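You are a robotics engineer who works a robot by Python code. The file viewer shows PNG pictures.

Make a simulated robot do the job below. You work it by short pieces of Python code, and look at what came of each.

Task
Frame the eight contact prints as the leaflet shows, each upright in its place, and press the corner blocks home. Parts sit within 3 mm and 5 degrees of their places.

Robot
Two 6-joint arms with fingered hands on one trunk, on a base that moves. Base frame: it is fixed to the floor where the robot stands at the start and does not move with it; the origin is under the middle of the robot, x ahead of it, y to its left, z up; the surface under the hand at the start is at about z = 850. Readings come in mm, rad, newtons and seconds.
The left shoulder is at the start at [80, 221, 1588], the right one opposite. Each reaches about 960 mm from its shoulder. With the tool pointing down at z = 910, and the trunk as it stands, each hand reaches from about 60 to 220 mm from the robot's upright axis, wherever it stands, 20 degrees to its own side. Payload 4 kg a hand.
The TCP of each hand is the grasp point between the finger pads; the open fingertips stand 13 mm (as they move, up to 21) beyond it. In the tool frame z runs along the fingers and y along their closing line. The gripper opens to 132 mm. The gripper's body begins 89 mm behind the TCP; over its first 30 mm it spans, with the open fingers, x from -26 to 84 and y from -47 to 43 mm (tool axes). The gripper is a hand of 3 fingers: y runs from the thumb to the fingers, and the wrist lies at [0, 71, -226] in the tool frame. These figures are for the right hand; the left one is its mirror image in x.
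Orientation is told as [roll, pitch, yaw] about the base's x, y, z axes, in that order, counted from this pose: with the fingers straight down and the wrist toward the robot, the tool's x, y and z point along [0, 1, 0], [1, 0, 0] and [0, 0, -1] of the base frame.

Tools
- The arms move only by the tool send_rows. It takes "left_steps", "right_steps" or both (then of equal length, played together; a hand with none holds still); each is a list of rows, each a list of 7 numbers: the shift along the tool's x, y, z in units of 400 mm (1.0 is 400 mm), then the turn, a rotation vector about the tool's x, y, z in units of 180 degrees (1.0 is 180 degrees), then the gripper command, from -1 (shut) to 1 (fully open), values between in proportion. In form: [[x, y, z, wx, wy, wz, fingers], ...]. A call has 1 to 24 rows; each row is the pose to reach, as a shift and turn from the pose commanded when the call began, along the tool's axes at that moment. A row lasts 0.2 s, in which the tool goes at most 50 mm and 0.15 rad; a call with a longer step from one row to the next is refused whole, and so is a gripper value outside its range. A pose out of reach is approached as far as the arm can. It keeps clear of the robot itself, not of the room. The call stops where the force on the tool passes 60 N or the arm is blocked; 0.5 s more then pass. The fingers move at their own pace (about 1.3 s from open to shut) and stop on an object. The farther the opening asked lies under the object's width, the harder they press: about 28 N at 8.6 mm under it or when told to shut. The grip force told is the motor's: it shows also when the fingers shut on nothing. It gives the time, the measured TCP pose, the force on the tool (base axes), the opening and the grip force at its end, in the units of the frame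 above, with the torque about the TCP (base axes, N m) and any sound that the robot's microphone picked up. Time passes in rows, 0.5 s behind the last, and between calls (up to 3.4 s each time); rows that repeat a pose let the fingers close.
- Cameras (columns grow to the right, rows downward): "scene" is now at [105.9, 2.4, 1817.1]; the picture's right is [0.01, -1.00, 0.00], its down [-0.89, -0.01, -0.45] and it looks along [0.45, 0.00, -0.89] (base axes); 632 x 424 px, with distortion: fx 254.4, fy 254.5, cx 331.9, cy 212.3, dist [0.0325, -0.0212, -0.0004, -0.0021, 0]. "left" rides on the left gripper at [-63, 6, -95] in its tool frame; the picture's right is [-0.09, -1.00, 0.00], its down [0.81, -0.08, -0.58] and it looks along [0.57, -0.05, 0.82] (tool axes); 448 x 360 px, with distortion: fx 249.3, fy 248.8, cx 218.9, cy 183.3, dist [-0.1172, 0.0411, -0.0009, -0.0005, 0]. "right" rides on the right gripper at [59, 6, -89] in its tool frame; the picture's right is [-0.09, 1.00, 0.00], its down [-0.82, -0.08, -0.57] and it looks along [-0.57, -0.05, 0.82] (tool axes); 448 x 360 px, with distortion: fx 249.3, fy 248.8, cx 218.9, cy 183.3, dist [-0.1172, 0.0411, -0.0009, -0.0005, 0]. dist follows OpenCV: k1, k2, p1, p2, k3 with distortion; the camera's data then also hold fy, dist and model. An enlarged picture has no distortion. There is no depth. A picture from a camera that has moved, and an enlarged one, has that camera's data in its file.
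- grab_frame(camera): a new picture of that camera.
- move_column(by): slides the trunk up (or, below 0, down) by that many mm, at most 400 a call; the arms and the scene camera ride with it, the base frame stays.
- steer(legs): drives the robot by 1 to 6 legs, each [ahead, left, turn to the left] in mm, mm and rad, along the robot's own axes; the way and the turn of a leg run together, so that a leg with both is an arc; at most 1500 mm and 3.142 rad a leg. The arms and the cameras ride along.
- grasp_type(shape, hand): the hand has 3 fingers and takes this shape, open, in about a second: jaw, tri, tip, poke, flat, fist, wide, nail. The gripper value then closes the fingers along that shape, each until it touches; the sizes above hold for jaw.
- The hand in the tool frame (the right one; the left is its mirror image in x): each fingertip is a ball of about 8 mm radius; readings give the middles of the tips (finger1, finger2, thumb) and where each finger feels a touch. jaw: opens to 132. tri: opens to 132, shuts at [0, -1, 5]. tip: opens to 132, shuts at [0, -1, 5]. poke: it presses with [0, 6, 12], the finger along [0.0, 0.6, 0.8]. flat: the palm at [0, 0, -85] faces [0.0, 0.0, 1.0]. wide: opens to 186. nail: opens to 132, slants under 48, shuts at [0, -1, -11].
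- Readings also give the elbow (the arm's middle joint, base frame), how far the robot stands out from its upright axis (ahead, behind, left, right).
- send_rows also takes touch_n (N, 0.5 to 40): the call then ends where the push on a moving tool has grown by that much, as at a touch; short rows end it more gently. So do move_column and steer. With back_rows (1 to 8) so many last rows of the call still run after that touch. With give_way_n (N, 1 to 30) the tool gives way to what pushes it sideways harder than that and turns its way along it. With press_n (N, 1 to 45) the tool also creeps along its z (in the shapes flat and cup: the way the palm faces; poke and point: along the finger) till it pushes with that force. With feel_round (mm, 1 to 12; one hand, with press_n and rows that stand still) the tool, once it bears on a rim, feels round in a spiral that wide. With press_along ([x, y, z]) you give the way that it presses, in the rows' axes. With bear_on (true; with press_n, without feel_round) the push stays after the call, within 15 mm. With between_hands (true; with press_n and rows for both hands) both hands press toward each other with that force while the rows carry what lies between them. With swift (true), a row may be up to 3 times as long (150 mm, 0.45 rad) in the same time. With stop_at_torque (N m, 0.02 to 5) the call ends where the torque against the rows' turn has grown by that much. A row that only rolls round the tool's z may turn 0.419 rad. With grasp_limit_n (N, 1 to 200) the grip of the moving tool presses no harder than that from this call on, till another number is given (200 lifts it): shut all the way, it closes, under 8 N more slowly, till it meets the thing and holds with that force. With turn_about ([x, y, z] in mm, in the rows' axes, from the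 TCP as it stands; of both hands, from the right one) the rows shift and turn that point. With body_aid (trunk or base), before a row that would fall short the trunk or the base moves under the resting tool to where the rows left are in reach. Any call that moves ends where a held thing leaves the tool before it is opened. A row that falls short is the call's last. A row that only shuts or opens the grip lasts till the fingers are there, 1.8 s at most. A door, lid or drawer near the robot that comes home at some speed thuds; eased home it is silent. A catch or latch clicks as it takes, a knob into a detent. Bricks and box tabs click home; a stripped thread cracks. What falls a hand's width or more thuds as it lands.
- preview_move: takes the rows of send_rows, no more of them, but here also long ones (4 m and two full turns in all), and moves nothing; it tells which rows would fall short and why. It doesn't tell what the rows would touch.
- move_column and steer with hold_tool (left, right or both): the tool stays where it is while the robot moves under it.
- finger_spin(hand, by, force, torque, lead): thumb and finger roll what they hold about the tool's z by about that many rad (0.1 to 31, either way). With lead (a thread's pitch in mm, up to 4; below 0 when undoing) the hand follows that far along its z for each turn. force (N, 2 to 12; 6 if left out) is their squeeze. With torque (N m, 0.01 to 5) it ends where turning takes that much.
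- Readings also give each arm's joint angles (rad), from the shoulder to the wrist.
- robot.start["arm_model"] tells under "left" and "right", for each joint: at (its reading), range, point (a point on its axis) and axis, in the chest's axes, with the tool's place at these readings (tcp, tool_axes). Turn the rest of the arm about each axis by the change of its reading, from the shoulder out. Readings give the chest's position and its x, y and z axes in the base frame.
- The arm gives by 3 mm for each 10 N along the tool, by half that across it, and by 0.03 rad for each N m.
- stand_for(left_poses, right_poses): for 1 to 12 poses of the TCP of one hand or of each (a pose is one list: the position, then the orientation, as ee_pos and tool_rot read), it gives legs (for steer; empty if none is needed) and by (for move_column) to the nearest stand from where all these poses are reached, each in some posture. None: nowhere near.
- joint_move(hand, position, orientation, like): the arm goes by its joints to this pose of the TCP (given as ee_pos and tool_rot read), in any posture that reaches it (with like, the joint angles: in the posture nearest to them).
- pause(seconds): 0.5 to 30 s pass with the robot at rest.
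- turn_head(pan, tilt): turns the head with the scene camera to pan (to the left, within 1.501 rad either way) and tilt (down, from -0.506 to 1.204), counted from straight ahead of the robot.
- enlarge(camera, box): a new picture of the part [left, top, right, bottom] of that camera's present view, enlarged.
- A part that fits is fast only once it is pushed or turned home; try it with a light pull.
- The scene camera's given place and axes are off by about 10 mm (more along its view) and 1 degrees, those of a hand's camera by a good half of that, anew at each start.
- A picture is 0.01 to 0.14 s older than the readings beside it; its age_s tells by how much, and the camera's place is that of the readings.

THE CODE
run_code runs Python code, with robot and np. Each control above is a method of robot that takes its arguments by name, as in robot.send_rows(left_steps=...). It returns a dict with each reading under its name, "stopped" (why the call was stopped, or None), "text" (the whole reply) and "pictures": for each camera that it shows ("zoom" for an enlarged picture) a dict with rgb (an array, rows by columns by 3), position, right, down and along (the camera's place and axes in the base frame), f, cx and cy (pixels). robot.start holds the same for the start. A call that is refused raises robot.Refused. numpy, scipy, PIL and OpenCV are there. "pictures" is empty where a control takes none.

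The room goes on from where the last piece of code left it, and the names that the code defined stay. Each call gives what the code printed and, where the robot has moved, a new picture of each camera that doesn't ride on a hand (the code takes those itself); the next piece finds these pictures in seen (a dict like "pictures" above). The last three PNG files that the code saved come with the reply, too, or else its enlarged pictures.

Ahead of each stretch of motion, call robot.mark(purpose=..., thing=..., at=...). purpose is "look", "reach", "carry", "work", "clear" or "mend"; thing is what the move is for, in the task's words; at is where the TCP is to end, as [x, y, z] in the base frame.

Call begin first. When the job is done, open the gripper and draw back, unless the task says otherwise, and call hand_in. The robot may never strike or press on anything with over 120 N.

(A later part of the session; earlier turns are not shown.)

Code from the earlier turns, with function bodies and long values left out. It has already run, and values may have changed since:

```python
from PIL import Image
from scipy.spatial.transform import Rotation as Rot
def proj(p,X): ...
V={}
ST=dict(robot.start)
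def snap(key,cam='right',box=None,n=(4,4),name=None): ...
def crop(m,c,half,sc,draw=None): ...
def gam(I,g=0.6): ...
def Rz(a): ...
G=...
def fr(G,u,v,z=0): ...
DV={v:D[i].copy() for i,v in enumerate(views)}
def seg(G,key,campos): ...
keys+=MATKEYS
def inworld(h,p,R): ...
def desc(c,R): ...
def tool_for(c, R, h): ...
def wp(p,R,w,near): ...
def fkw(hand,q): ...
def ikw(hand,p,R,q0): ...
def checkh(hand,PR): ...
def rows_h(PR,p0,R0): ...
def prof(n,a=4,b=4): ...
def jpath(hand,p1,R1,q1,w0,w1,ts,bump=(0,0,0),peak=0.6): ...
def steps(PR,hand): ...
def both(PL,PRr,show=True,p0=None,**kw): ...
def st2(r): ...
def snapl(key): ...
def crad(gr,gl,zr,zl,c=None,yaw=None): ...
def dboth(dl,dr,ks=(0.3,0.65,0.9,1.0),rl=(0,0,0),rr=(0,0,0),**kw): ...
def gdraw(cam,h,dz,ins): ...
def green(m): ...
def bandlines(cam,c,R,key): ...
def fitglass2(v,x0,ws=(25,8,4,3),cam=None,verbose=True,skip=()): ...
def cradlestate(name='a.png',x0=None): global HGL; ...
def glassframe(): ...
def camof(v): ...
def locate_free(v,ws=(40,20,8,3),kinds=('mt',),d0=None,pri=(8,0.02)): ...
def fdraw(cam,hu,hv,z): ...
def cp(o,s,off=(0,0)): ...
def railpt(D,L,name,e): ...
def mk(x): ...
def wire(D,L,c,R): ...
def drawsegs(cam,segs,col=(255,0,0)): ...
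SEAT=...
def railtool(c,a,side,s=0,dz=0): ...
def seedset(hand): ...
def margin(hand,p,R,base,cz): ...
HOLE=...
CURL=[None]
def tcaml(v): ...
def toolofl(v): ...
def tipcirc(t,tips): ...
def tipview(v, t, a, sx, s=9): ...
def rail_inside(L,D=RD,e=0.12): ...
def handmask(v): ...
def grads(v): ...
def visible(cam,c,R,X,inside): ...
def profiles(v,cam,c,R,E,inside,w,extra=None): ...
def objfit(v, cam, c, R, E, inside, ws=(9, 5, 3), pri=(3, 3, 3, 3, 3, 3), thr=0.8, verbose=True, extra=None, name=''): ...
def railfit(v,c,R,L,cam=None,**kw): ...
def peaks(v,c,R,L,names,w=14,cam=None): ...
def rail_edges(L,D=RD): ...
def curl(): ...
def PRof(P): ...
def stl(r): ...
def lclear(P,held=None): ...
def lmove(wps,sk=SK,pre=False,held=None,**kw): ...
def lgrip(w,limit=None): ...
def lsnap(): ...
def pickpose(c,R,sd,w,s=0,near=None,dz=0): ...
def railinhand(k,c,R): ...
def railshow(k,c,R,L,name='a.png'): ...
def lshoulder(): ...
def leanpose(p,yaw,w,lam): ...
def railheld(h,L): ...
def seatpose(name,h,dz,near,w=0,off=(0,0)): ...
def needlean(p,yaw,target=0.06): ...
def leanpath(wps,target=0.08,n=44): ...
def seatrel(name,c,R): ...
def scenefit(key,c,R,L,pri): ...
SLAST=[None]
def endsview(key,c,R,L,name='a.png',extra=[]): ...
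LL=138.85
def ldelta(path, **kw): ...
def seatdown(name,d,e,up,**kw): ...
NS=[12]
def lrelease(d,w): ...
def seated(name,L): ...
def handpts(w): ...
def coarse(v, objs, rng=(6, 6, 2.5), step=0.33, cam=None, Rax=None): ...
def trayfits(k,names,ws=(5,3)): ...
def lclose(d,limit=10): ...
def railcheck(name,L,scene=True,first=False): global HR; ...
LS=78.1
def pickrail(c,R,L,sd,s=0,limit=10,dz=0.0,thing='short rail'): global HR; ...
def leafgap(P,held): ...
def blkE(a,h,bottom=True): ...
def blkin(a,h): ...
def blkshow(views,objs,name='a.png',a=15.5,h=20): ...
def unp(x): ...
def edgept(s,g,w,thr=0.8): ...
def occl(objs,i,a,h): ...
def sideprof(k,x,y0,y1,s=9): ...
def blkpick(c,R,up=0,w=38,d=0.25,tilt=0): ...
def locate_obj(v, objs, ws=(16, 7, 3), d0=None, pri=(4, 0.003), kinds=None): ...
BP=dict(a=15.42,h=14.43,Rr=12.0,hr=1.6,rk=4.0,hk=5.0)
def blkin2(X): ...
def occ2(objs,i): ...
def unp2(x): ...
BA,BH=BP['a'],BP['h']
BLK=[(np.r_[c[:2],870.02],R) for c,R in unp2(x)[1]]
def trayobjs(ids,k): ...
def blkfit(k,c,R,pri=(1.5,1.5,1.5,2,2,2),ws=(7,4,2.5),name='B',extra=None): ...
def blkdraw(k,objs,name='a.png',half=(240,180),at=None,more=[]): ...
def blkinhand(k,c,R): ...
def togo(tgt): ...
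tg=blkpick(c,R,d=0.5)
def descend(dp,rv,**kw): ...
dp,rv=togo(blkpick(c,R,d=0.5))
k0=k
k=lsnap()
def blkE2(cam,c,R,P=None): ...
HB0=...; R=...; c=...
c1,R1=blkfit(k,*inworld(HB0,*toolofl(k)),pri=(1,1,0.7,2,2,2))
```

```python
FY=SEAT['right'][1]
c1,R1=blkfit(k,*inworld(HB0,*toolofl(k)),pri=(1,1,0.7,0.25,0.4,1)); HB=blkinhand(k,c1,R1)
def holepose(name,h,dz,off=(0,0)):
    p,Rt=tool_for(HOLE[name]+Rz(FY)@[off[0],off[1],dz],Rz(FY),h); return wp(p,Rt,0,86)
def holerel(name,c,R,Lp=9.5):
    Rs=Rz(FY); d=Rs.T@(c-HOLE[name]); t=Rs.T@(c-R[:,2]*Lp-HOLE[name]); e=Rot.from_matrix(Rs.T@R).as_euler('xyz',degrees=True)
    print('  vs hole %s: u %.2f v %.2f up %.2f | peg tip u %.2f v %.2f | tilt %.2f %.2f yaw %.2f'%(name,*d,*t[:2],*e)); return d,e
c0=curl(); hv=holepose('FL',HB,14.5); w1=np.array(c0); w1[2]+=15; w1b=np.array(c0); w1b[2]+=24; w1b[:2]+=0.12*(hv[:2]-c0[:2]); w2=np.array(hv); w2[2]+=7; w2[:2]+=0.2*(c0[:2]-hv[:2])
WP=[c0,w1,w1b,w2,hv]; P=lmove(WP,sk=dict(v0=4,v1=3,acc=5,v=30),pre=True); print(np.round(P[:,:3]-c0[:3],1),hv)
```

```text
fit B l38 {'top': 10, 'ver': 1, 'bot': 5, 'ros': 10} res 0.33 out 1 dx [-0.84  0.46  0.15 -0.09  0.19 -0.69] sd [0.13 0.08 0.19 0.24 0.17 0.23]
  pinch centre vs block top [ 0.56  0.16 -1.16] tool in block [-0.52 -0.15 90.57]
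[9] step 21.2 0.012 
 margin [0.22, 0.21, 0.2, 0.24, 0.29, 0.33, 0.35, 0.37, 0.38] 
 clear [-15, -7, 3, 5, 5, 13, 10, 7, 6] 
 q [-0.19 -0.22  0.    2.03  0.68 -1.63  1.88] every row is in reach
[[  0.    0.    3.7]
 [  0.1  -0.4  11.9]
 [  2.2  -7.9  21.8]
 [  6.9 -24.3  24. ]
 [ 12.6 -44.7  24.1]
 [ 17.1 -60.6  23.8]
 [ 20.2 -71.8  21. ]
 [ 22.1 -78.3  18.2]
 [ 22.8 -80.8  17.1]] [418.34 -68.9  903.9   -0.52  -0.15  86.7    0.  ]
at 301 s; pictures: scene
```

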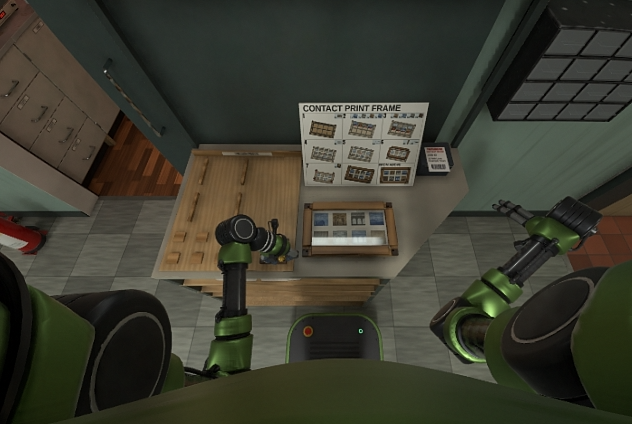

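```python
w1[2]=c0[2]+21; w1b[2]=c0[2]+27; WP=[c0,w1,w1b,w2,hv]
robot.mark(purpose='carry',thing='corner block 1 to the front left corner',at=[float(a) for a in hv[:3]])
lmove(WP,sk=dict(v0=4,v1=3,acc=5,v=30))
k=lsnap(); locate_free(k,ws=(26,10,5,3),kinds=('mt','po'),pri=(3,0.002))
c1,R1=blkfit(k,*inworld(HB,*toolofl(k)),pri=(1,1,0.7,1,1.5,1)); holerel('FL',c1,R1); h_=blkinhand(k,c1,R1)
def railsegs(): 
    out=[]
    for n_,(s,a) in SEAT.items(): out+=[(s+Rz(a)@A,s+Rz(a)@B) for A,B,_ in rail_edges(LS if n_ in('left','right') else LL)]
    return out
blkdraw(k,[(c1,R1)],half=(640,480),at=c1+[15,0,0],more=railsegs());
```

```text
t 302.8 stop None | L [418.9, -68.3, 902.0] [-0.4  -0.23 86.75] F [0.2, -0.4, -0.1] T [-0.01, -0.01, 0.0] w 26.8 gf 9.7 touch [[-12.0, 14.5, 5.4], [12.5, 14.7, 5.0], [-0.1, -16.0, 3.8]] chest z 1456.4
located l39 1 res 0.03 out 0 [-0.13 -1.99  1.4 ] [-0.01  0.    0.  ]
fit B l39 {'top': 10, 'ver': 1, 'bot': 5, 'ros': 7} res 0.26 out 4 dx [ 0.44 -0.47  0.34 -0.65 -1.42  0.42] sd [0.13 0.17 0.19 0.67 0.19 0.42]
  vs hole FL: u -0.48 v -0.97 up 13.39 | peg tip u -0.27 v -1.07 | tilt -0.65 -1.27 yaw 0.38
  pinch centre vs block top [ 0.44  0.47 -1.49] tool in block [ 0.9  -0.81 90.14]
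at 303 s; pictures: scene, a.png
```

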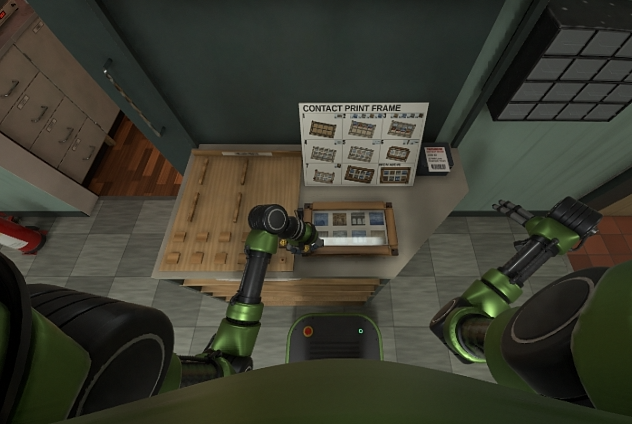

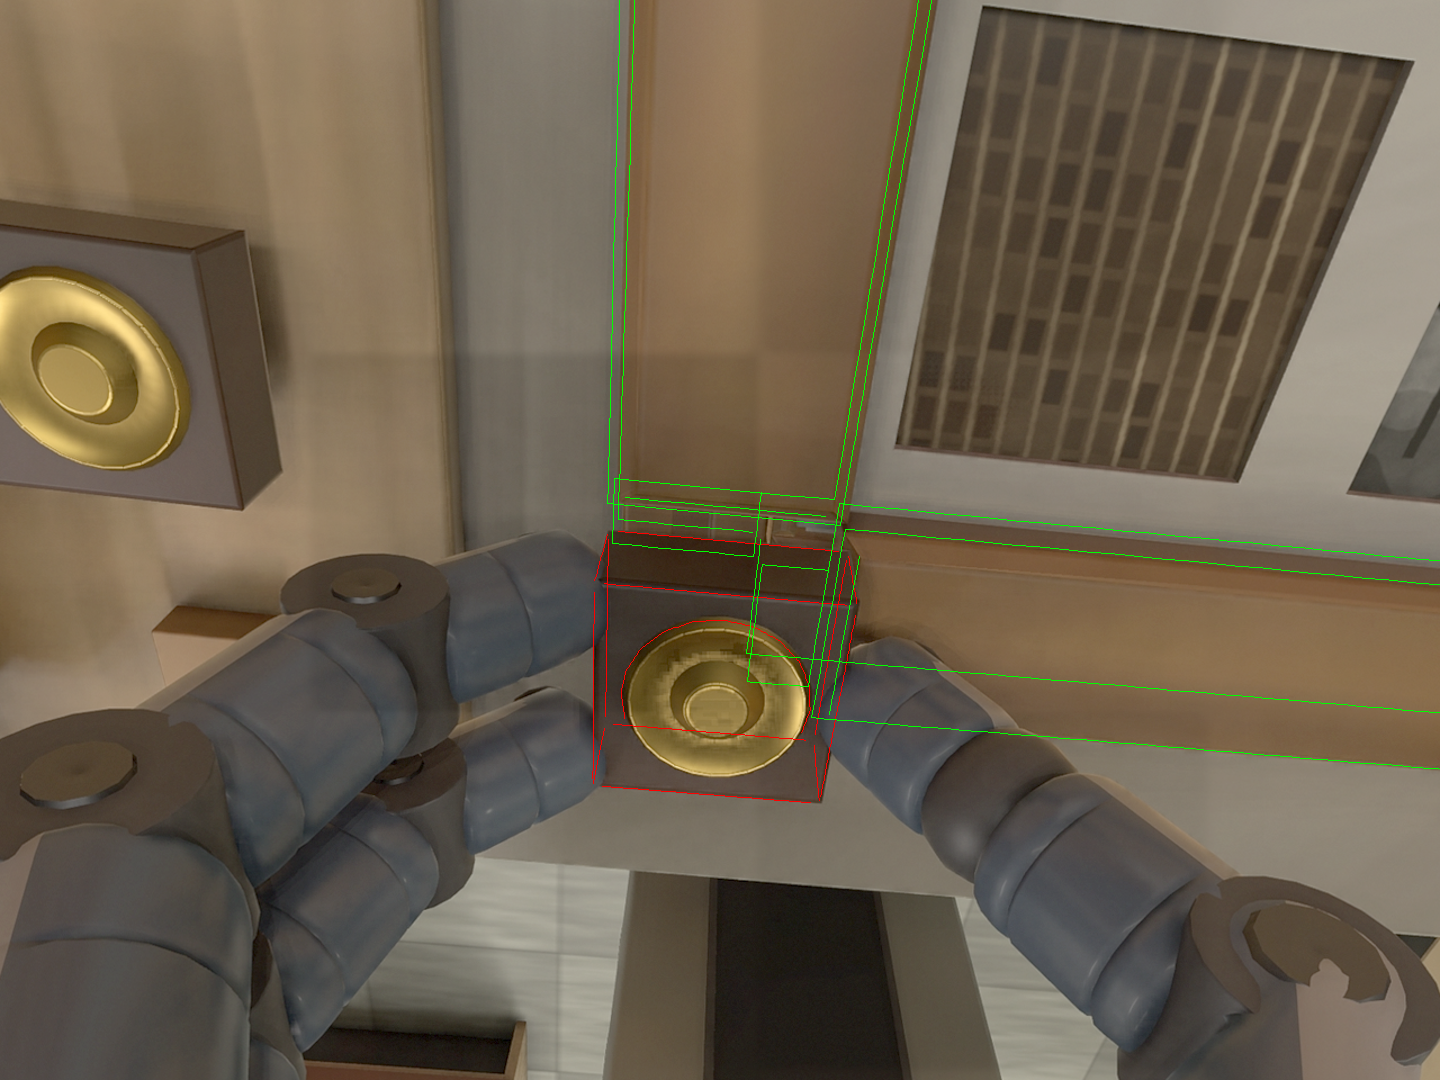

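```python
RAIL={}
for n_,(s,a) in SEAT.items():
    L=LS if n_ in('left','right') else LL
    RAIL[n_]=railfit('s25',s,Rz(a),L,pri=(0.7,0.7,0.15,0.15,0.05,0.4),ws=(5,3,2),name=n_); seatrel(n_,*RAIL[n_])
```

```text
fit right s25 {'fofl': 2, 'cocl': 2, 'toti': 2, 'tobo': 2, 'tisi': 2, 'zozi': 1, 'co': 5, 'cl': 5, 'bl': 5} res 0.54 out 1 dx [-0.08 -0.22 -0.01  0.02  0.    0.46] sd [0.13 0.07 0.15 0.15 0.05 0.06]
  vs seat: along -0.08  inward -0.22  up -0.01 | roll 0.02 pitch 0.00 yaw 0.46
fit left s25 {'fofl': 2, 'cocl': 2, 'toti': 2, 'tobo': 2, 'tisi': 2, 'bobl': 1, 'co': 5, 'cl': 4, 'bl': 5} res 1.12 out 2 dx [-0.58 -0.12  0.01 -0.03 -0.01  0.35] sd [0.13 0.07 0.15 0.15 0.05 0.07]
  vs seat: along -0.58  inward -0.12  up 0.01 | roll -0.03 pitch -0.01 yaw 0.35
fit back s25 {'fofl': 2, 'cocl': 2, 'toti': 2, 'tobo': 2, 'tisi': 2, 'co': 9, 'cl': 9, 'bl': 9} res 1.05 out 9 dx [ 0.35 -0.1  -0.03  0.15 -0.   -0.06] sd [0.1  0.11 0.14 0.14 0.05 0.05]
  vs seat: along 0.35  inward -0.10  up -0.03 | roll 0.15 pitch -0.00 yaw -0.06
fit front s25 {'fofl': 2, 'cocl': 2, 'toti': 2, 'tobo': 2, 'tisi': 2, 'co': 9, 'cl': 9, 'zo': 9} res 0.67 out 1 dx [-0.36  0.05 -0.01 -0.1  -0.    0.1 ] sd [0.11 0.07 0.15 0.14 0.05 0.03]
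  vs seat: along -0.36  inward 0.05  up -0.01 | roll -0.10 pitch -0.00 yaw 0.10
at 303 s; pictures: none, as the robot has not moved
```

```python
def heldocc(c,R):
    def f(cam,Xw):
        d=cam['position']-Xw; d/=np.linalg.norm(d,axis=1)[:,None]; s=np.arange(0,70,1.0); Q=(Xw[:,None]+d[:,None]*s[None,:,None]-c)@R
        return ~((abs(Q[...,0])<BA+1.5)&(abs(Q[...,1])<BA+1.5)&(Q[...,2]>-1)&(Q[...,2]<BH+2)).any(1)
    return f
DONE={}; LEFT=[0,1,2]
def sceneobjs(k,held=None):
    cm=camof(k); occs=[heldocc(*b) for b in list(DONE.values())+([held] if held else [])]
    def railocc(skip):
        def f(cam,Xw):
            ok=np.ones(len(Xw),bool)
            for o in occs: ok&=o(cam,Xw)
            d=cam['position']-Xw; d/=np.linalg.norm(d,axis=1)[:,None]; Pn=Xw[:,None]+d[:,None]*np.arange(1,40,1.0)[None,:,None]
            for n_,(c,R) in RAIL.items():
                if n_!=skip: ok&=~rail_inside(LS if n_ in('left','right') else LL,e=-1.0)((Pn-c)@R).any(1)
            return ok
        return f
    out=[]
    for n_,(c,R) in RAIL.items():
        L=LS if n_ in('left','right') else LL; out.append((c,R,[e for e in rail_edges(L) if e[2] in('co','cl','cocl','fofl')],rail_inside(L),railocc(n_)))
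    E=[]
    for key in keys:
        if key[0]=='mt' and key[1]!='o':
            A,B,n,pol=seg(G,key,cm['position']); dd=cm['position']-A
            if dd@n<=0.02*dd[2]: E+=[(A,(A+B)/2,'win'),((A+B)/2,B,'win')]
    out.append((np.zeros(3),np.eye(3),E,lambda X:np.zeros(X.shape[:-1],bool),railocc(None)))
    return out
def locframe(k,h=None,rng=(4,4,2.5),d0=None):
    DV[k]=np.zeros(6) if d0 is None else np.array(d0,float)
    held=None if h is None else inworld(h,*toolofl(k))
    if rng is not None: d=coarse(k,[o[:4] for o in sceneobjs(k,held)],rng=rng,Rax=np.eye(3)); DV[k][:3]-=d; held=None if h is None else inworld(h,*toolofl(k))
    locate_obj(k,sceneobjs(k,held),ws=(6,4,2.5,2),d0=DV[k],pri=(2,0.002))
def framesegs(k): return [(c+R@A,c+R@B) for c,R,E,_,_ in sceneobjs(k) for A,B,_ in E]
locframe(k,HB)
c1,R1=blkfit(k,*inworld(HB,*toolofl(k)),pri=(1,1,0.7,0.7,1.5,1)); holerel('FL',c1,R1); h_=blkinhand(k,c1,R1)
blkdraw(k,[(c1,R1)],half=(640,480),at=c1+[15,0,0],more=framesegs(k)); blkdraw(k,[(c1,R1)],'b.png',half=(240,180),more=framesegs(k));
```

```text
coarse [-0.7  1.3 -2.5]
located l39 18 res 0.52 out 0 [ 0.12 -1.23  2.59] [ 0.03 -0.14  0.13]
fit B l39 {'top': 10, 'ver': 1, 'bot': 5, 'ros': 8} res 0.33 out 5 dx [ 0.43 -0.41  0.33 -0.4  -1.4   0.28] sd [0.13 0.15 0.19 0.55 0.2  0.36]
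  vs hole FL: u -0.00 v -0.19 up 14.40 | peg tip u 0.23 v -0.25 | tilt -0.36 -1.39 yaw 0.36
  pinch centre vs block top [ 0.44  0.47 -1.49] tool in block [ 0.87 -0.56 90.29]
at 303 s; pictures: a.png, b.png
```

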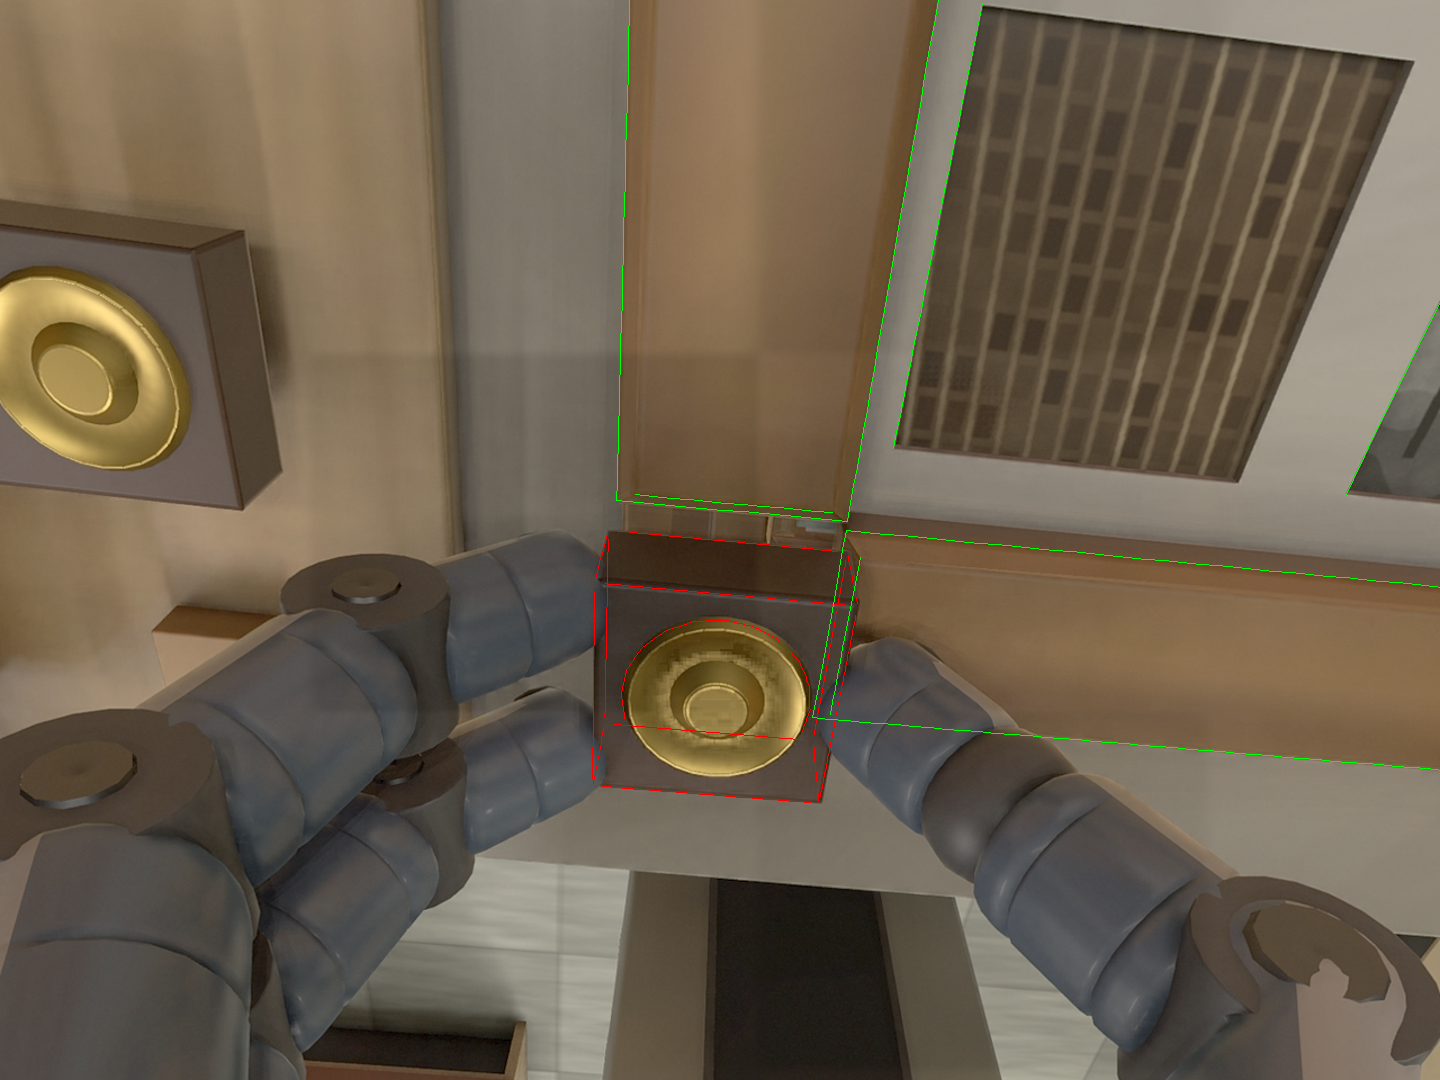

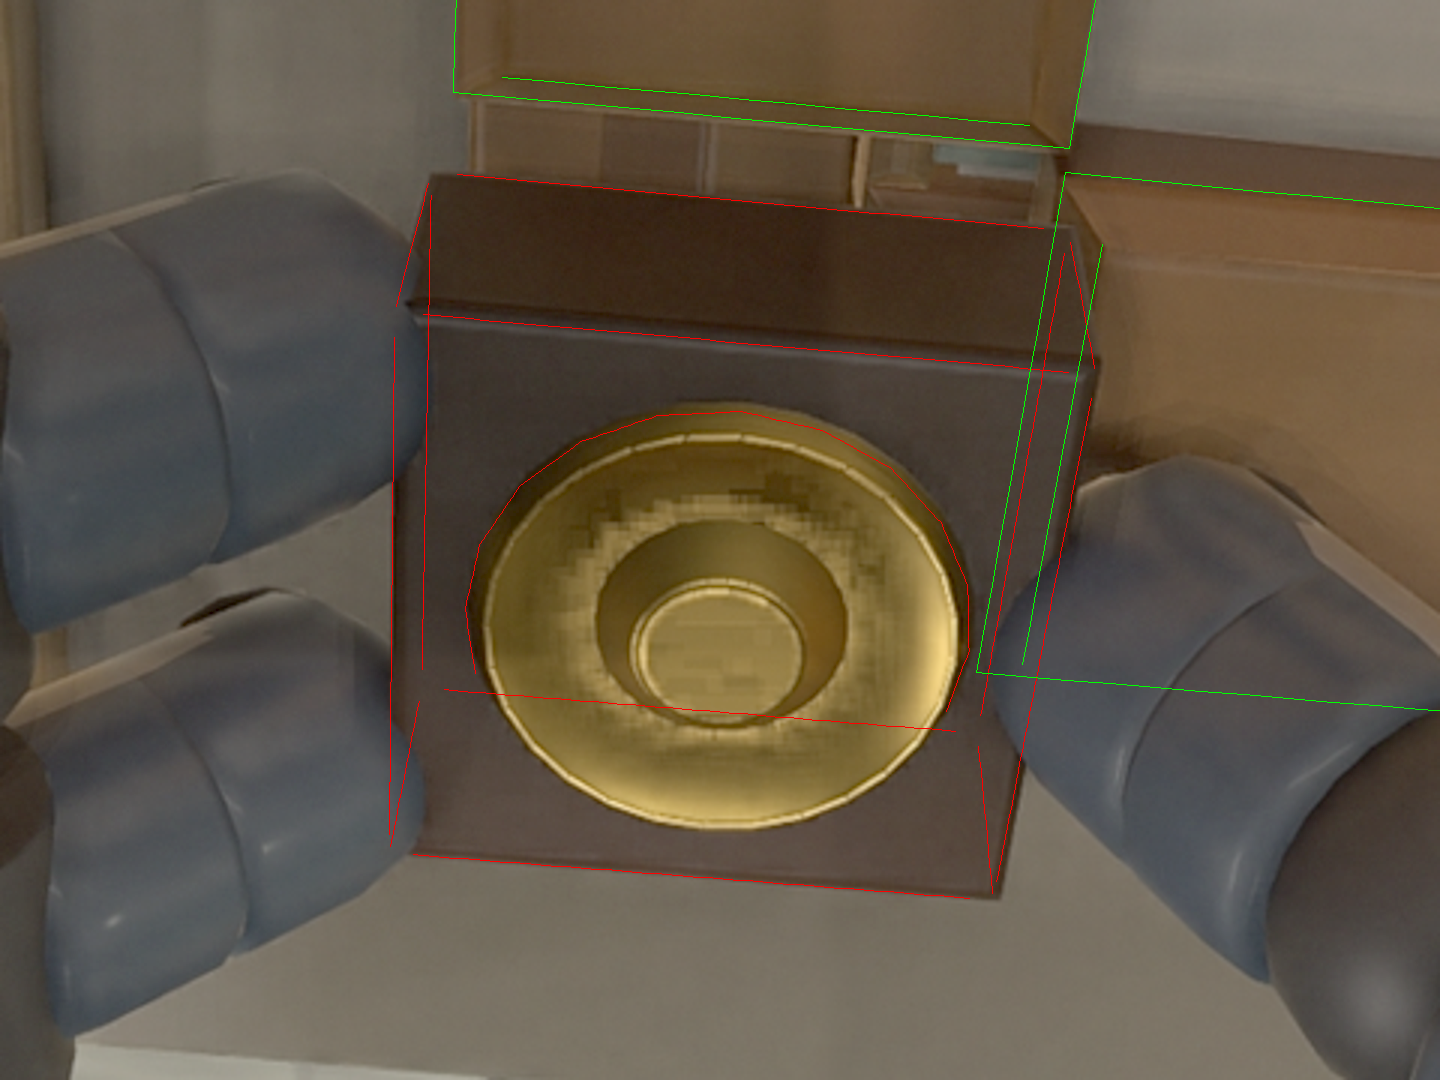

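```python
_blkE2=blkE2
def blkE2(cam,c,R,P=None):
    o=R.T@(cam['position']-c); E=[]
    for A,B,n_ in _blkE2(cam,c,R,P):
        if n_=='top':
            m=(A+B)[:2]/2; j=np.argmax(abs(m))
            if np.sign(m[j])*o[j]>BA+3: continue
        E.append((A,B,n_))
    return E
_so=sceneobjs
def sceneobjs(k,held=None):
    out=_so(k,held); cm=camof(k); E=[]
    for key in keys:
        if key[0]=='mt' and key[1]!='o':
            A,B,n,pol=seg(G,key,cm['position']); E+=[(A,(A+B)/2,'win'),((A+B)/2,B,'win')]
    out[-1]=out[-1][:2]+(E,)+out[-1][3:]; return out
locframe(k,HB,rng=None,d0=DV[k])
c1,R1=blkfit(k,*inworld(HB,*toolofl(k)),pri=(1,1,0.7,0.7,1.5,1)); holerel('FL',c1,R1); h_=blkinhand(k,c1,R1)
blkdraw(k,[(c1,R1)],'b.png',half=(240,180),more=framesegs(k))
def scenesnap():
    key='s%d'%NS[0]; NS[0]+=1; p=robot.grab_frame(camera='scene')['pictures']['scene']; uv=proj(p,[fr(G,a,b,880) for a in(-120,130) for b in(-185,185)])
    snap(key,'scene',box=[uv[:,0].min(),uv[:,1].min(),uv[:,0].max(),uv[:,1].max()],n=(2,2))
    locate_free(key,ws=(25,8,3,2),kinds=('mt','po'),d0=DV.get(SLAST[0]),pri=(2.5,0.01)); SLAST[0]=key; return key
def postsegs(name):
    h=HOLE[name]; su=1 if name[0]=='B' else -1; sv=1 if name[1]=='L' else -1; th=np.linspace(0,2*np.pi,17); C=[h+[3.5*np.cos(t),3.5*np.sin(t),0] for t in th]
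    S=[h+Rz(FY)@[su*a,sv*b,0] for a,b in[(15.5,15.5),(-5.5,15.5),(-5.5,-5.5),(15.5,-5.5),(15.5,15.5)]]
    return list(zip(C[:-1],C[1:]))+list(zip(S[:-1],S[1:]))
def cornerview(key,name,blk,fn='a.png'):
    cm=camof(key); q=proj(cm,HOLE[name]+[0,0,8])[0]; segs=[(blk[0]+blk[1]@A,blk[0]+blk[1]@B) for A,B,_ in blkE(BA,BH)]; W=Image.new('RGB',(1440,720))
    W.paste(gam(crop(V[key],q,(90,90),4)),(0,0)); W.paste(gam(crop(V[key],q,(90,90),4,drawsegs(cm,segs)+drawsegs(cm,postsegs(name),(0,255,0)))),(720,0)); W.save(fn)
sk=scenesnap(); cornerview(sk,'FL',(c1,R1))
```

```text
located l39 27 res 0.48 out 1 [ 0.29 -1.34  2.8 ] [ 0.08 -0.12  0.1 ]
fit B l39 {'top': 5, 'ver': 1, 'bot': 5, 'ros': 9} res 0.21 out 0 dx [-0.01 -0.35 -0.12  0.03  0.62 -0.03] sd [0.13 0.14 0.19 0.5  0.23 0.38]
  vs hole FL: u -0.31 v -0.09 up 14.19 | peg tip u -0.42 v -0.06 | tilt 0.13 0.66 yaw 0.03
  pinch centre vs block top [ 0.42  0.51 -1.03] tool in block [-1.14 -0.11 90.6 ]
located s26 18 res 0.26 out 2 [ 1.22 -0.92 -0.22] [0.12 0.12 0.04]
at 303 s; pictures: b.png, a.png
```

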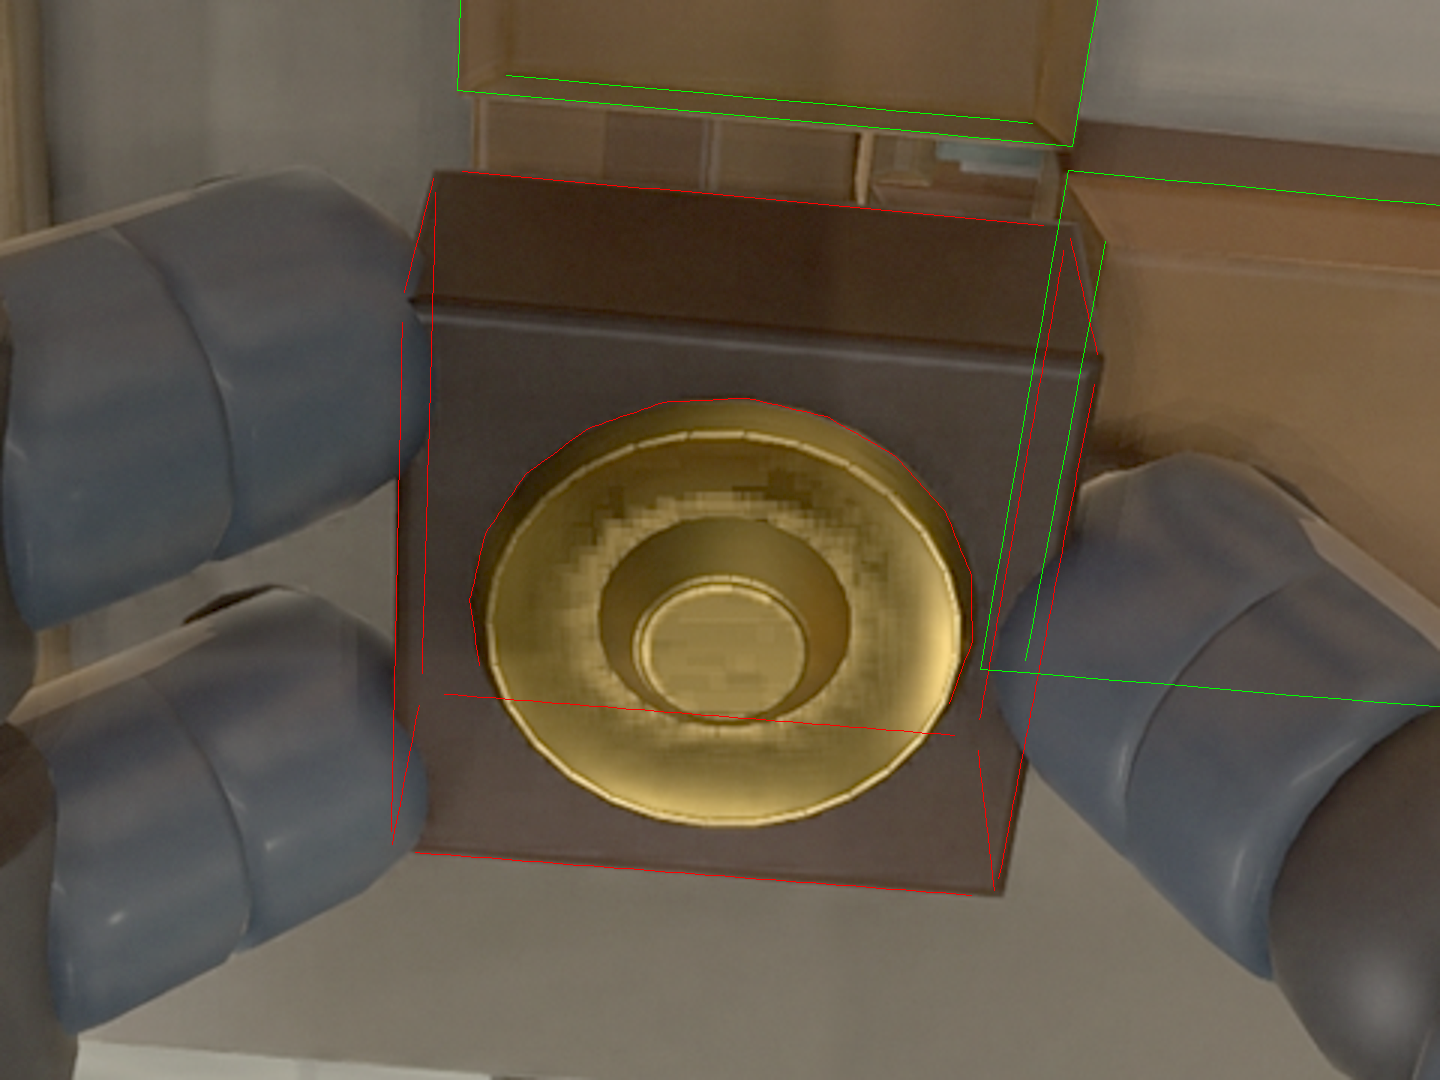

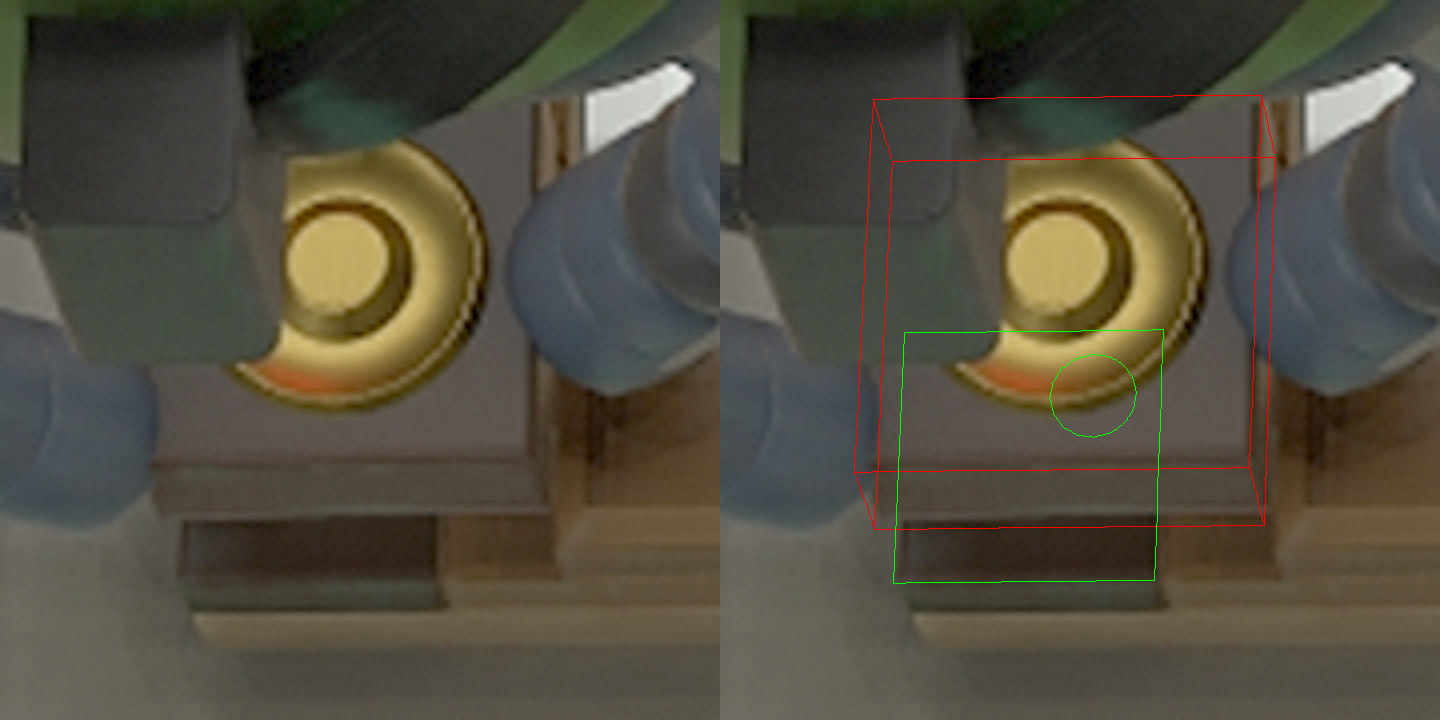

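```python
HB=h_
def blkcheck(name,scene=True,pri=(0.7,0.7,0.7,0.7,1.5,1),rng=None):
    global HB
    k0=CURL[0]; k=lsnap(); locframe(k,HB,rng=rng or (2,2,1.5),d0=DV[k0]); c,R=blkfit(k,*inworld(HB,*toolofl(k)),pri=pri); d,e=holerel(name,c,R); HB=blkinhand(k,c,R)
    blkdraw(k,[(c,R)],'b.png',half=(280,210),more=framesegs(k))
    if scene: cornerview(scenesnap(),name,(c,R))
    return c,R,d,e
lat=Rz(FY)@[0.15,0.05,0]
r=ldelta([(lat+[0,0,-z],[0,0,0]) for z in (1.5,3,4.4,5.6,6.6,7.4,8.0)],touch_n=2.5); print(r['text'][:200])
c1,R1,d,e=blkcheck('FL')
```

```text
t 305.0 stop stopped in row 7 (left hand): the force on the tool changed by as much as was asked; the commanded pose now lies on the row's line, as far along as the tool got | L [418.3, -69.6, 895.2] [-0.4  -0.17 86.75] F [-0.5, 0.3, 1.3] T [0.0, -0.01, 0.01] w 26.7 gf 9.8 touch [[-11.6, 16.7, 5.5], [12.3, 15.7, 4.8], [0.1, -15.8, 5.2]] chest z 1456.4
    ["stopped in row 7 (left hand): the force on the tool changed by as much as was asked; the commanded pose now lies on the row's line, as far along as the tool got"]
time: 305.0
left_ee_pos: [418.3, -69.6, 895.2]
left_tool_rot: [-0.007, -0.003, 1.514]
left_contact_force: [-0.5, 0.3, 1.3]
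left_wrist_torque: [0.0, -0.01, 0.01]
left_gripper_width: 26.7
left_grip_forc
coarse [0.6 0.3 1. ]
located l40 26 res 0.46 out 0 [-0.23 -1.61  1.7 ] [ 0.06 -0.03  0.02]
fit B l40 {'top': 5, 'ver': 1, 'bot': 5, 'ros': 9} res 0.32 out 2 dx [ 0.18 -0.03  0.38 -0.33  0.12  0.38] sd [0.14 0.17 0.2  0.55 0.24 0.39]
  vs hole FL: u 0.02 v -0.33 up 7.95 | peg tip u -0.12 v -0.36 | tilt -0.19 0.85 yaw 0.37
  pinch centre vs block top [ 0.21  0.46 -1.41] tool in block [-1.26 -0.44 90.22]
located s27 18 res 0.25 out 2 [ 1.03 -0.86 -0.28] [0.12 0.11 0.04]
at 305 s; pictures: scene, b.png, a.png
```

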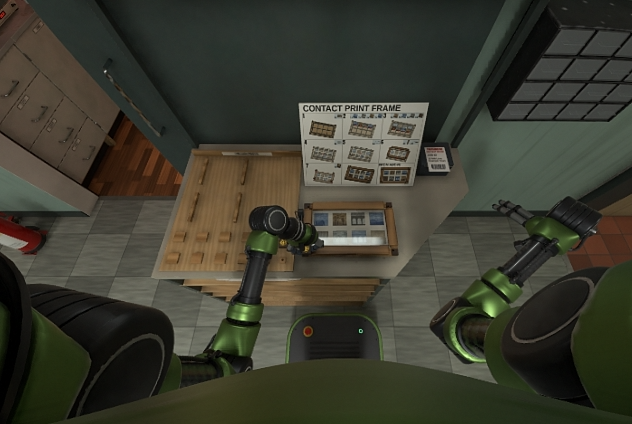

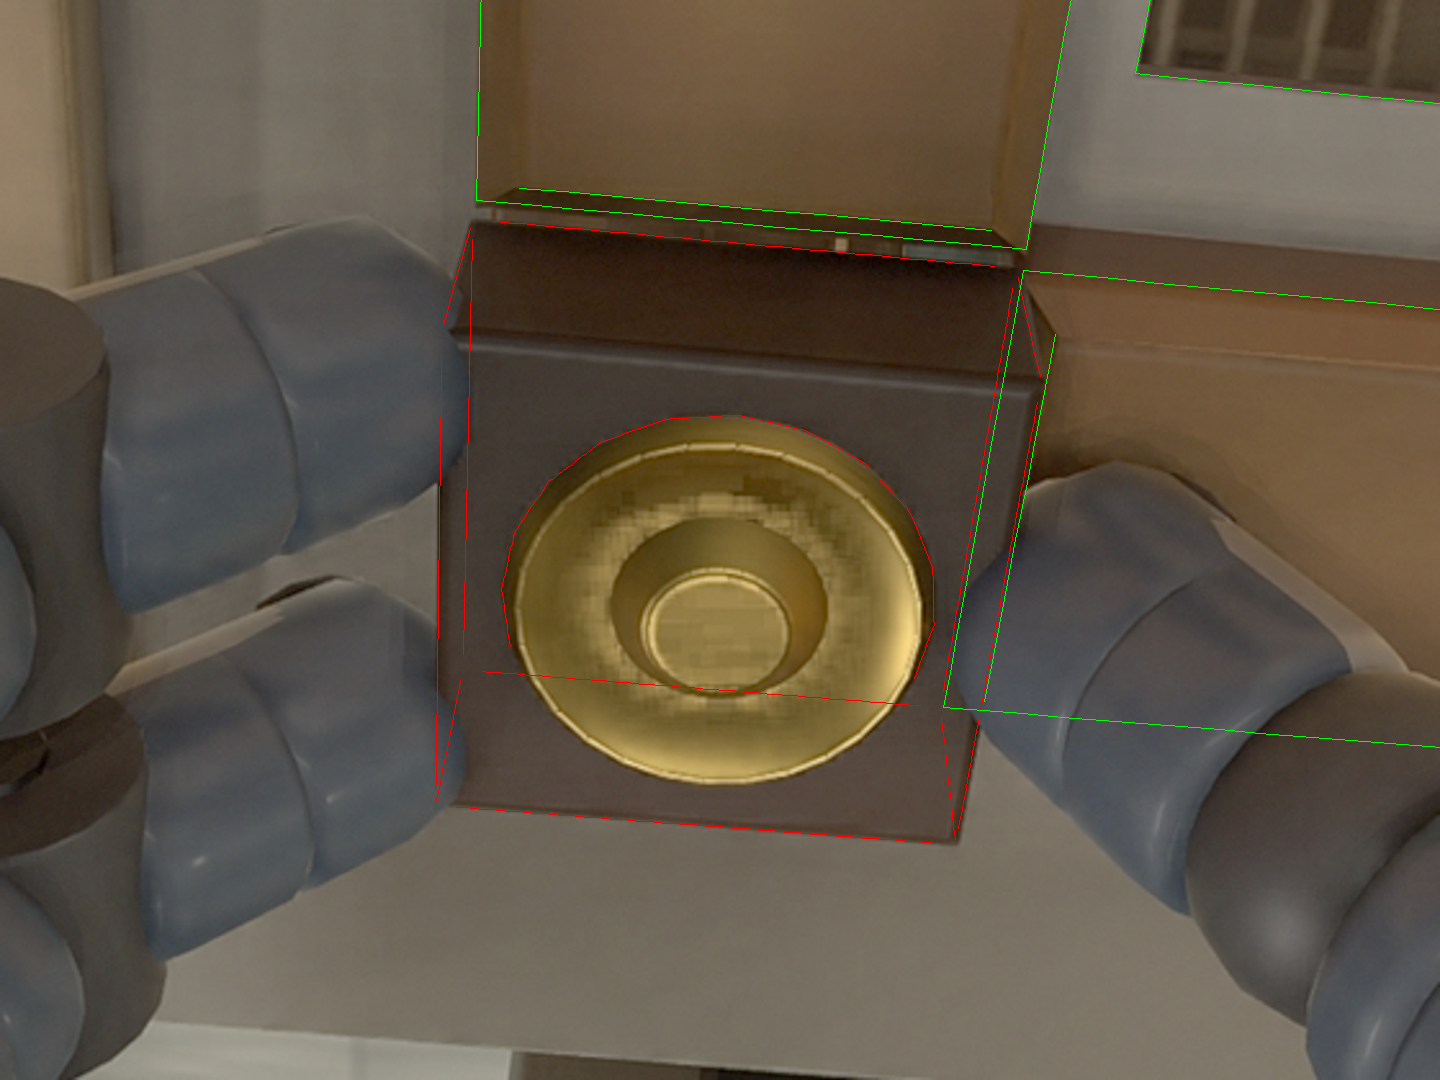

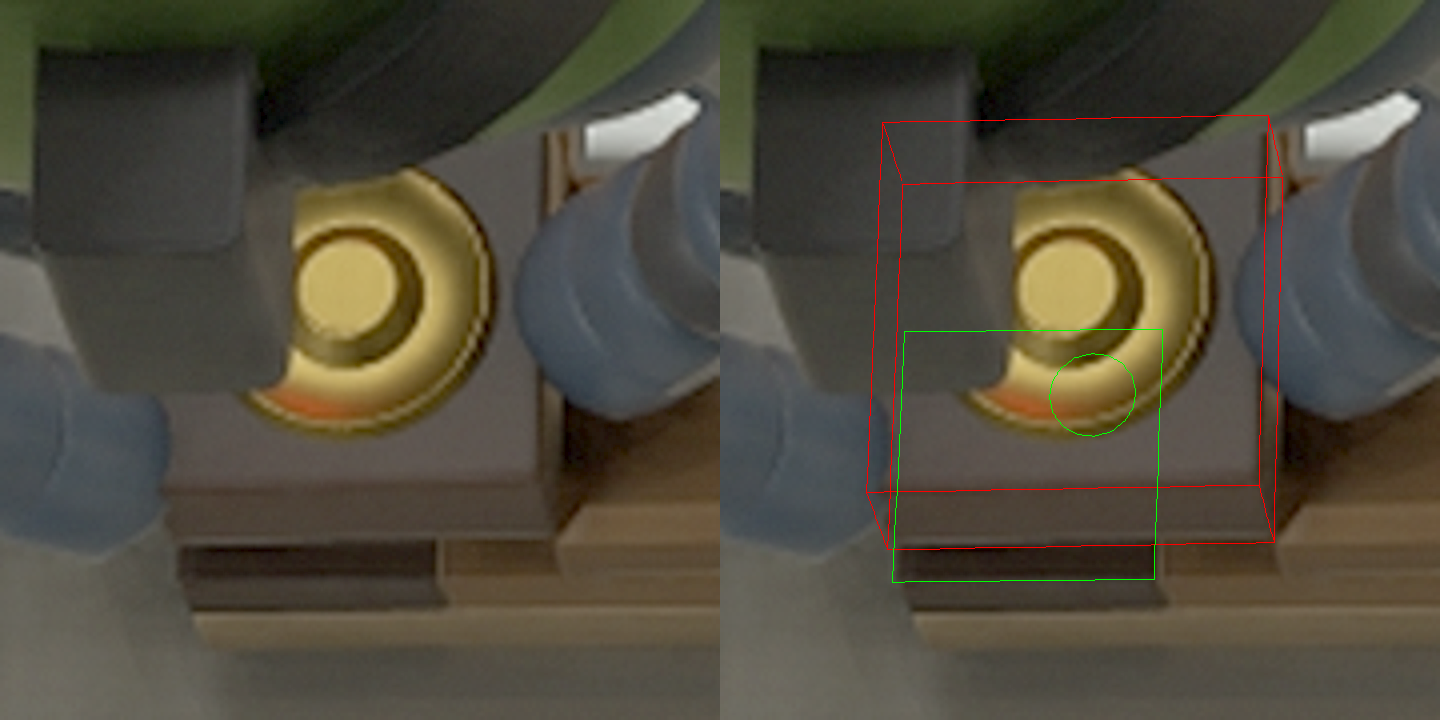

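```python
lrelease(Rz(FY)@[0,0.25,0],35); print([l for l in ST['text'].split('\n') if 'sound' in l or 'hear' in l])
def blkseated(name,guess,scene=True,half=(280,210)):
    k0=CURL[0]; k=lsnap(); DV[k]=DV[k0].copy(); cm=camof(k); R=Rz(FY); best=None
    objs=sceneobjs(k,(HOLE[name]+[0,0,guess],R)); d=coarse(k,[o[:4] for o in objs],rng=(2,2,1.5),Rax=np.eye(3)); DV[k][:3]-=d
    locate_obj(k,sceneobjs(k,(HOLE[name]+[0,0,guess],R)),ws=(6,4,2.5,2),d0=DV[k],pri=(2,0.002)); cm=camof(k); c=HOLE[name]+[0,0,guess]
    c=c+coarse(k,[(c,R,blkE2(cm,c,R),blkin2)],rng=(1,1,5),Rax=np.eye(3))
    c,R=blkfit(k,c,R,pri=(0.7,0.7,1.5,1.5,2,2)); d,e=holerel(name,c,R); blkinhand(k,c,R); blkdraw(k,[(c,R)],'b.png',half=half,more=framesegs(k))
    if scene: cornerview(scenesnap(),name,(c,R))
    return c,R
c1,R1=blkseated('FL',4)
```

```text
t 306.2 stop None | L [418.2, -69.4, 895.1] [-0.4  -0.17 86.75] F [-1.2, 0.2, 2.3] T [-0.01, 0.01, -0.02] w 34.0 gf 0.1 touch [None, None, [4.0, -27.2, 14.4]] chest z 1456.4
[]
coarse [-0. -0.  0.]
located l41 26 res 0.56 out 0 [-0.35 -1.59  1.64] [ 0.03 -0.07  0.02]
coarse [-1.   0.3 -4.5]
fit B l41 {'top': 14, 'ver': 1, 'bot': 5, 'ros': 11} res 0.57 out 4 dx [ 0.12  0.08  0.1  -0.29 -3.31  0.72] sd [0.13 0.1  0.18 0.45 0.3  0.22]
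  vs hole FL: u -0.90 v 0.33 up -0.40 | peg tip u -0.36 v 0.29 | tilt -0.31 -3.30 yaw 0.73
  pinch centre vs block top [2.42 0.02 6.6 ] tool in block [ 2.83 -0.55 89.85]
located s28 18 res 0.25 out 2 [ 1.18 -1.03 -0.23] [0.13 0.12 0.04]
at 306 s; pictures: scene, b.png, a.png
```

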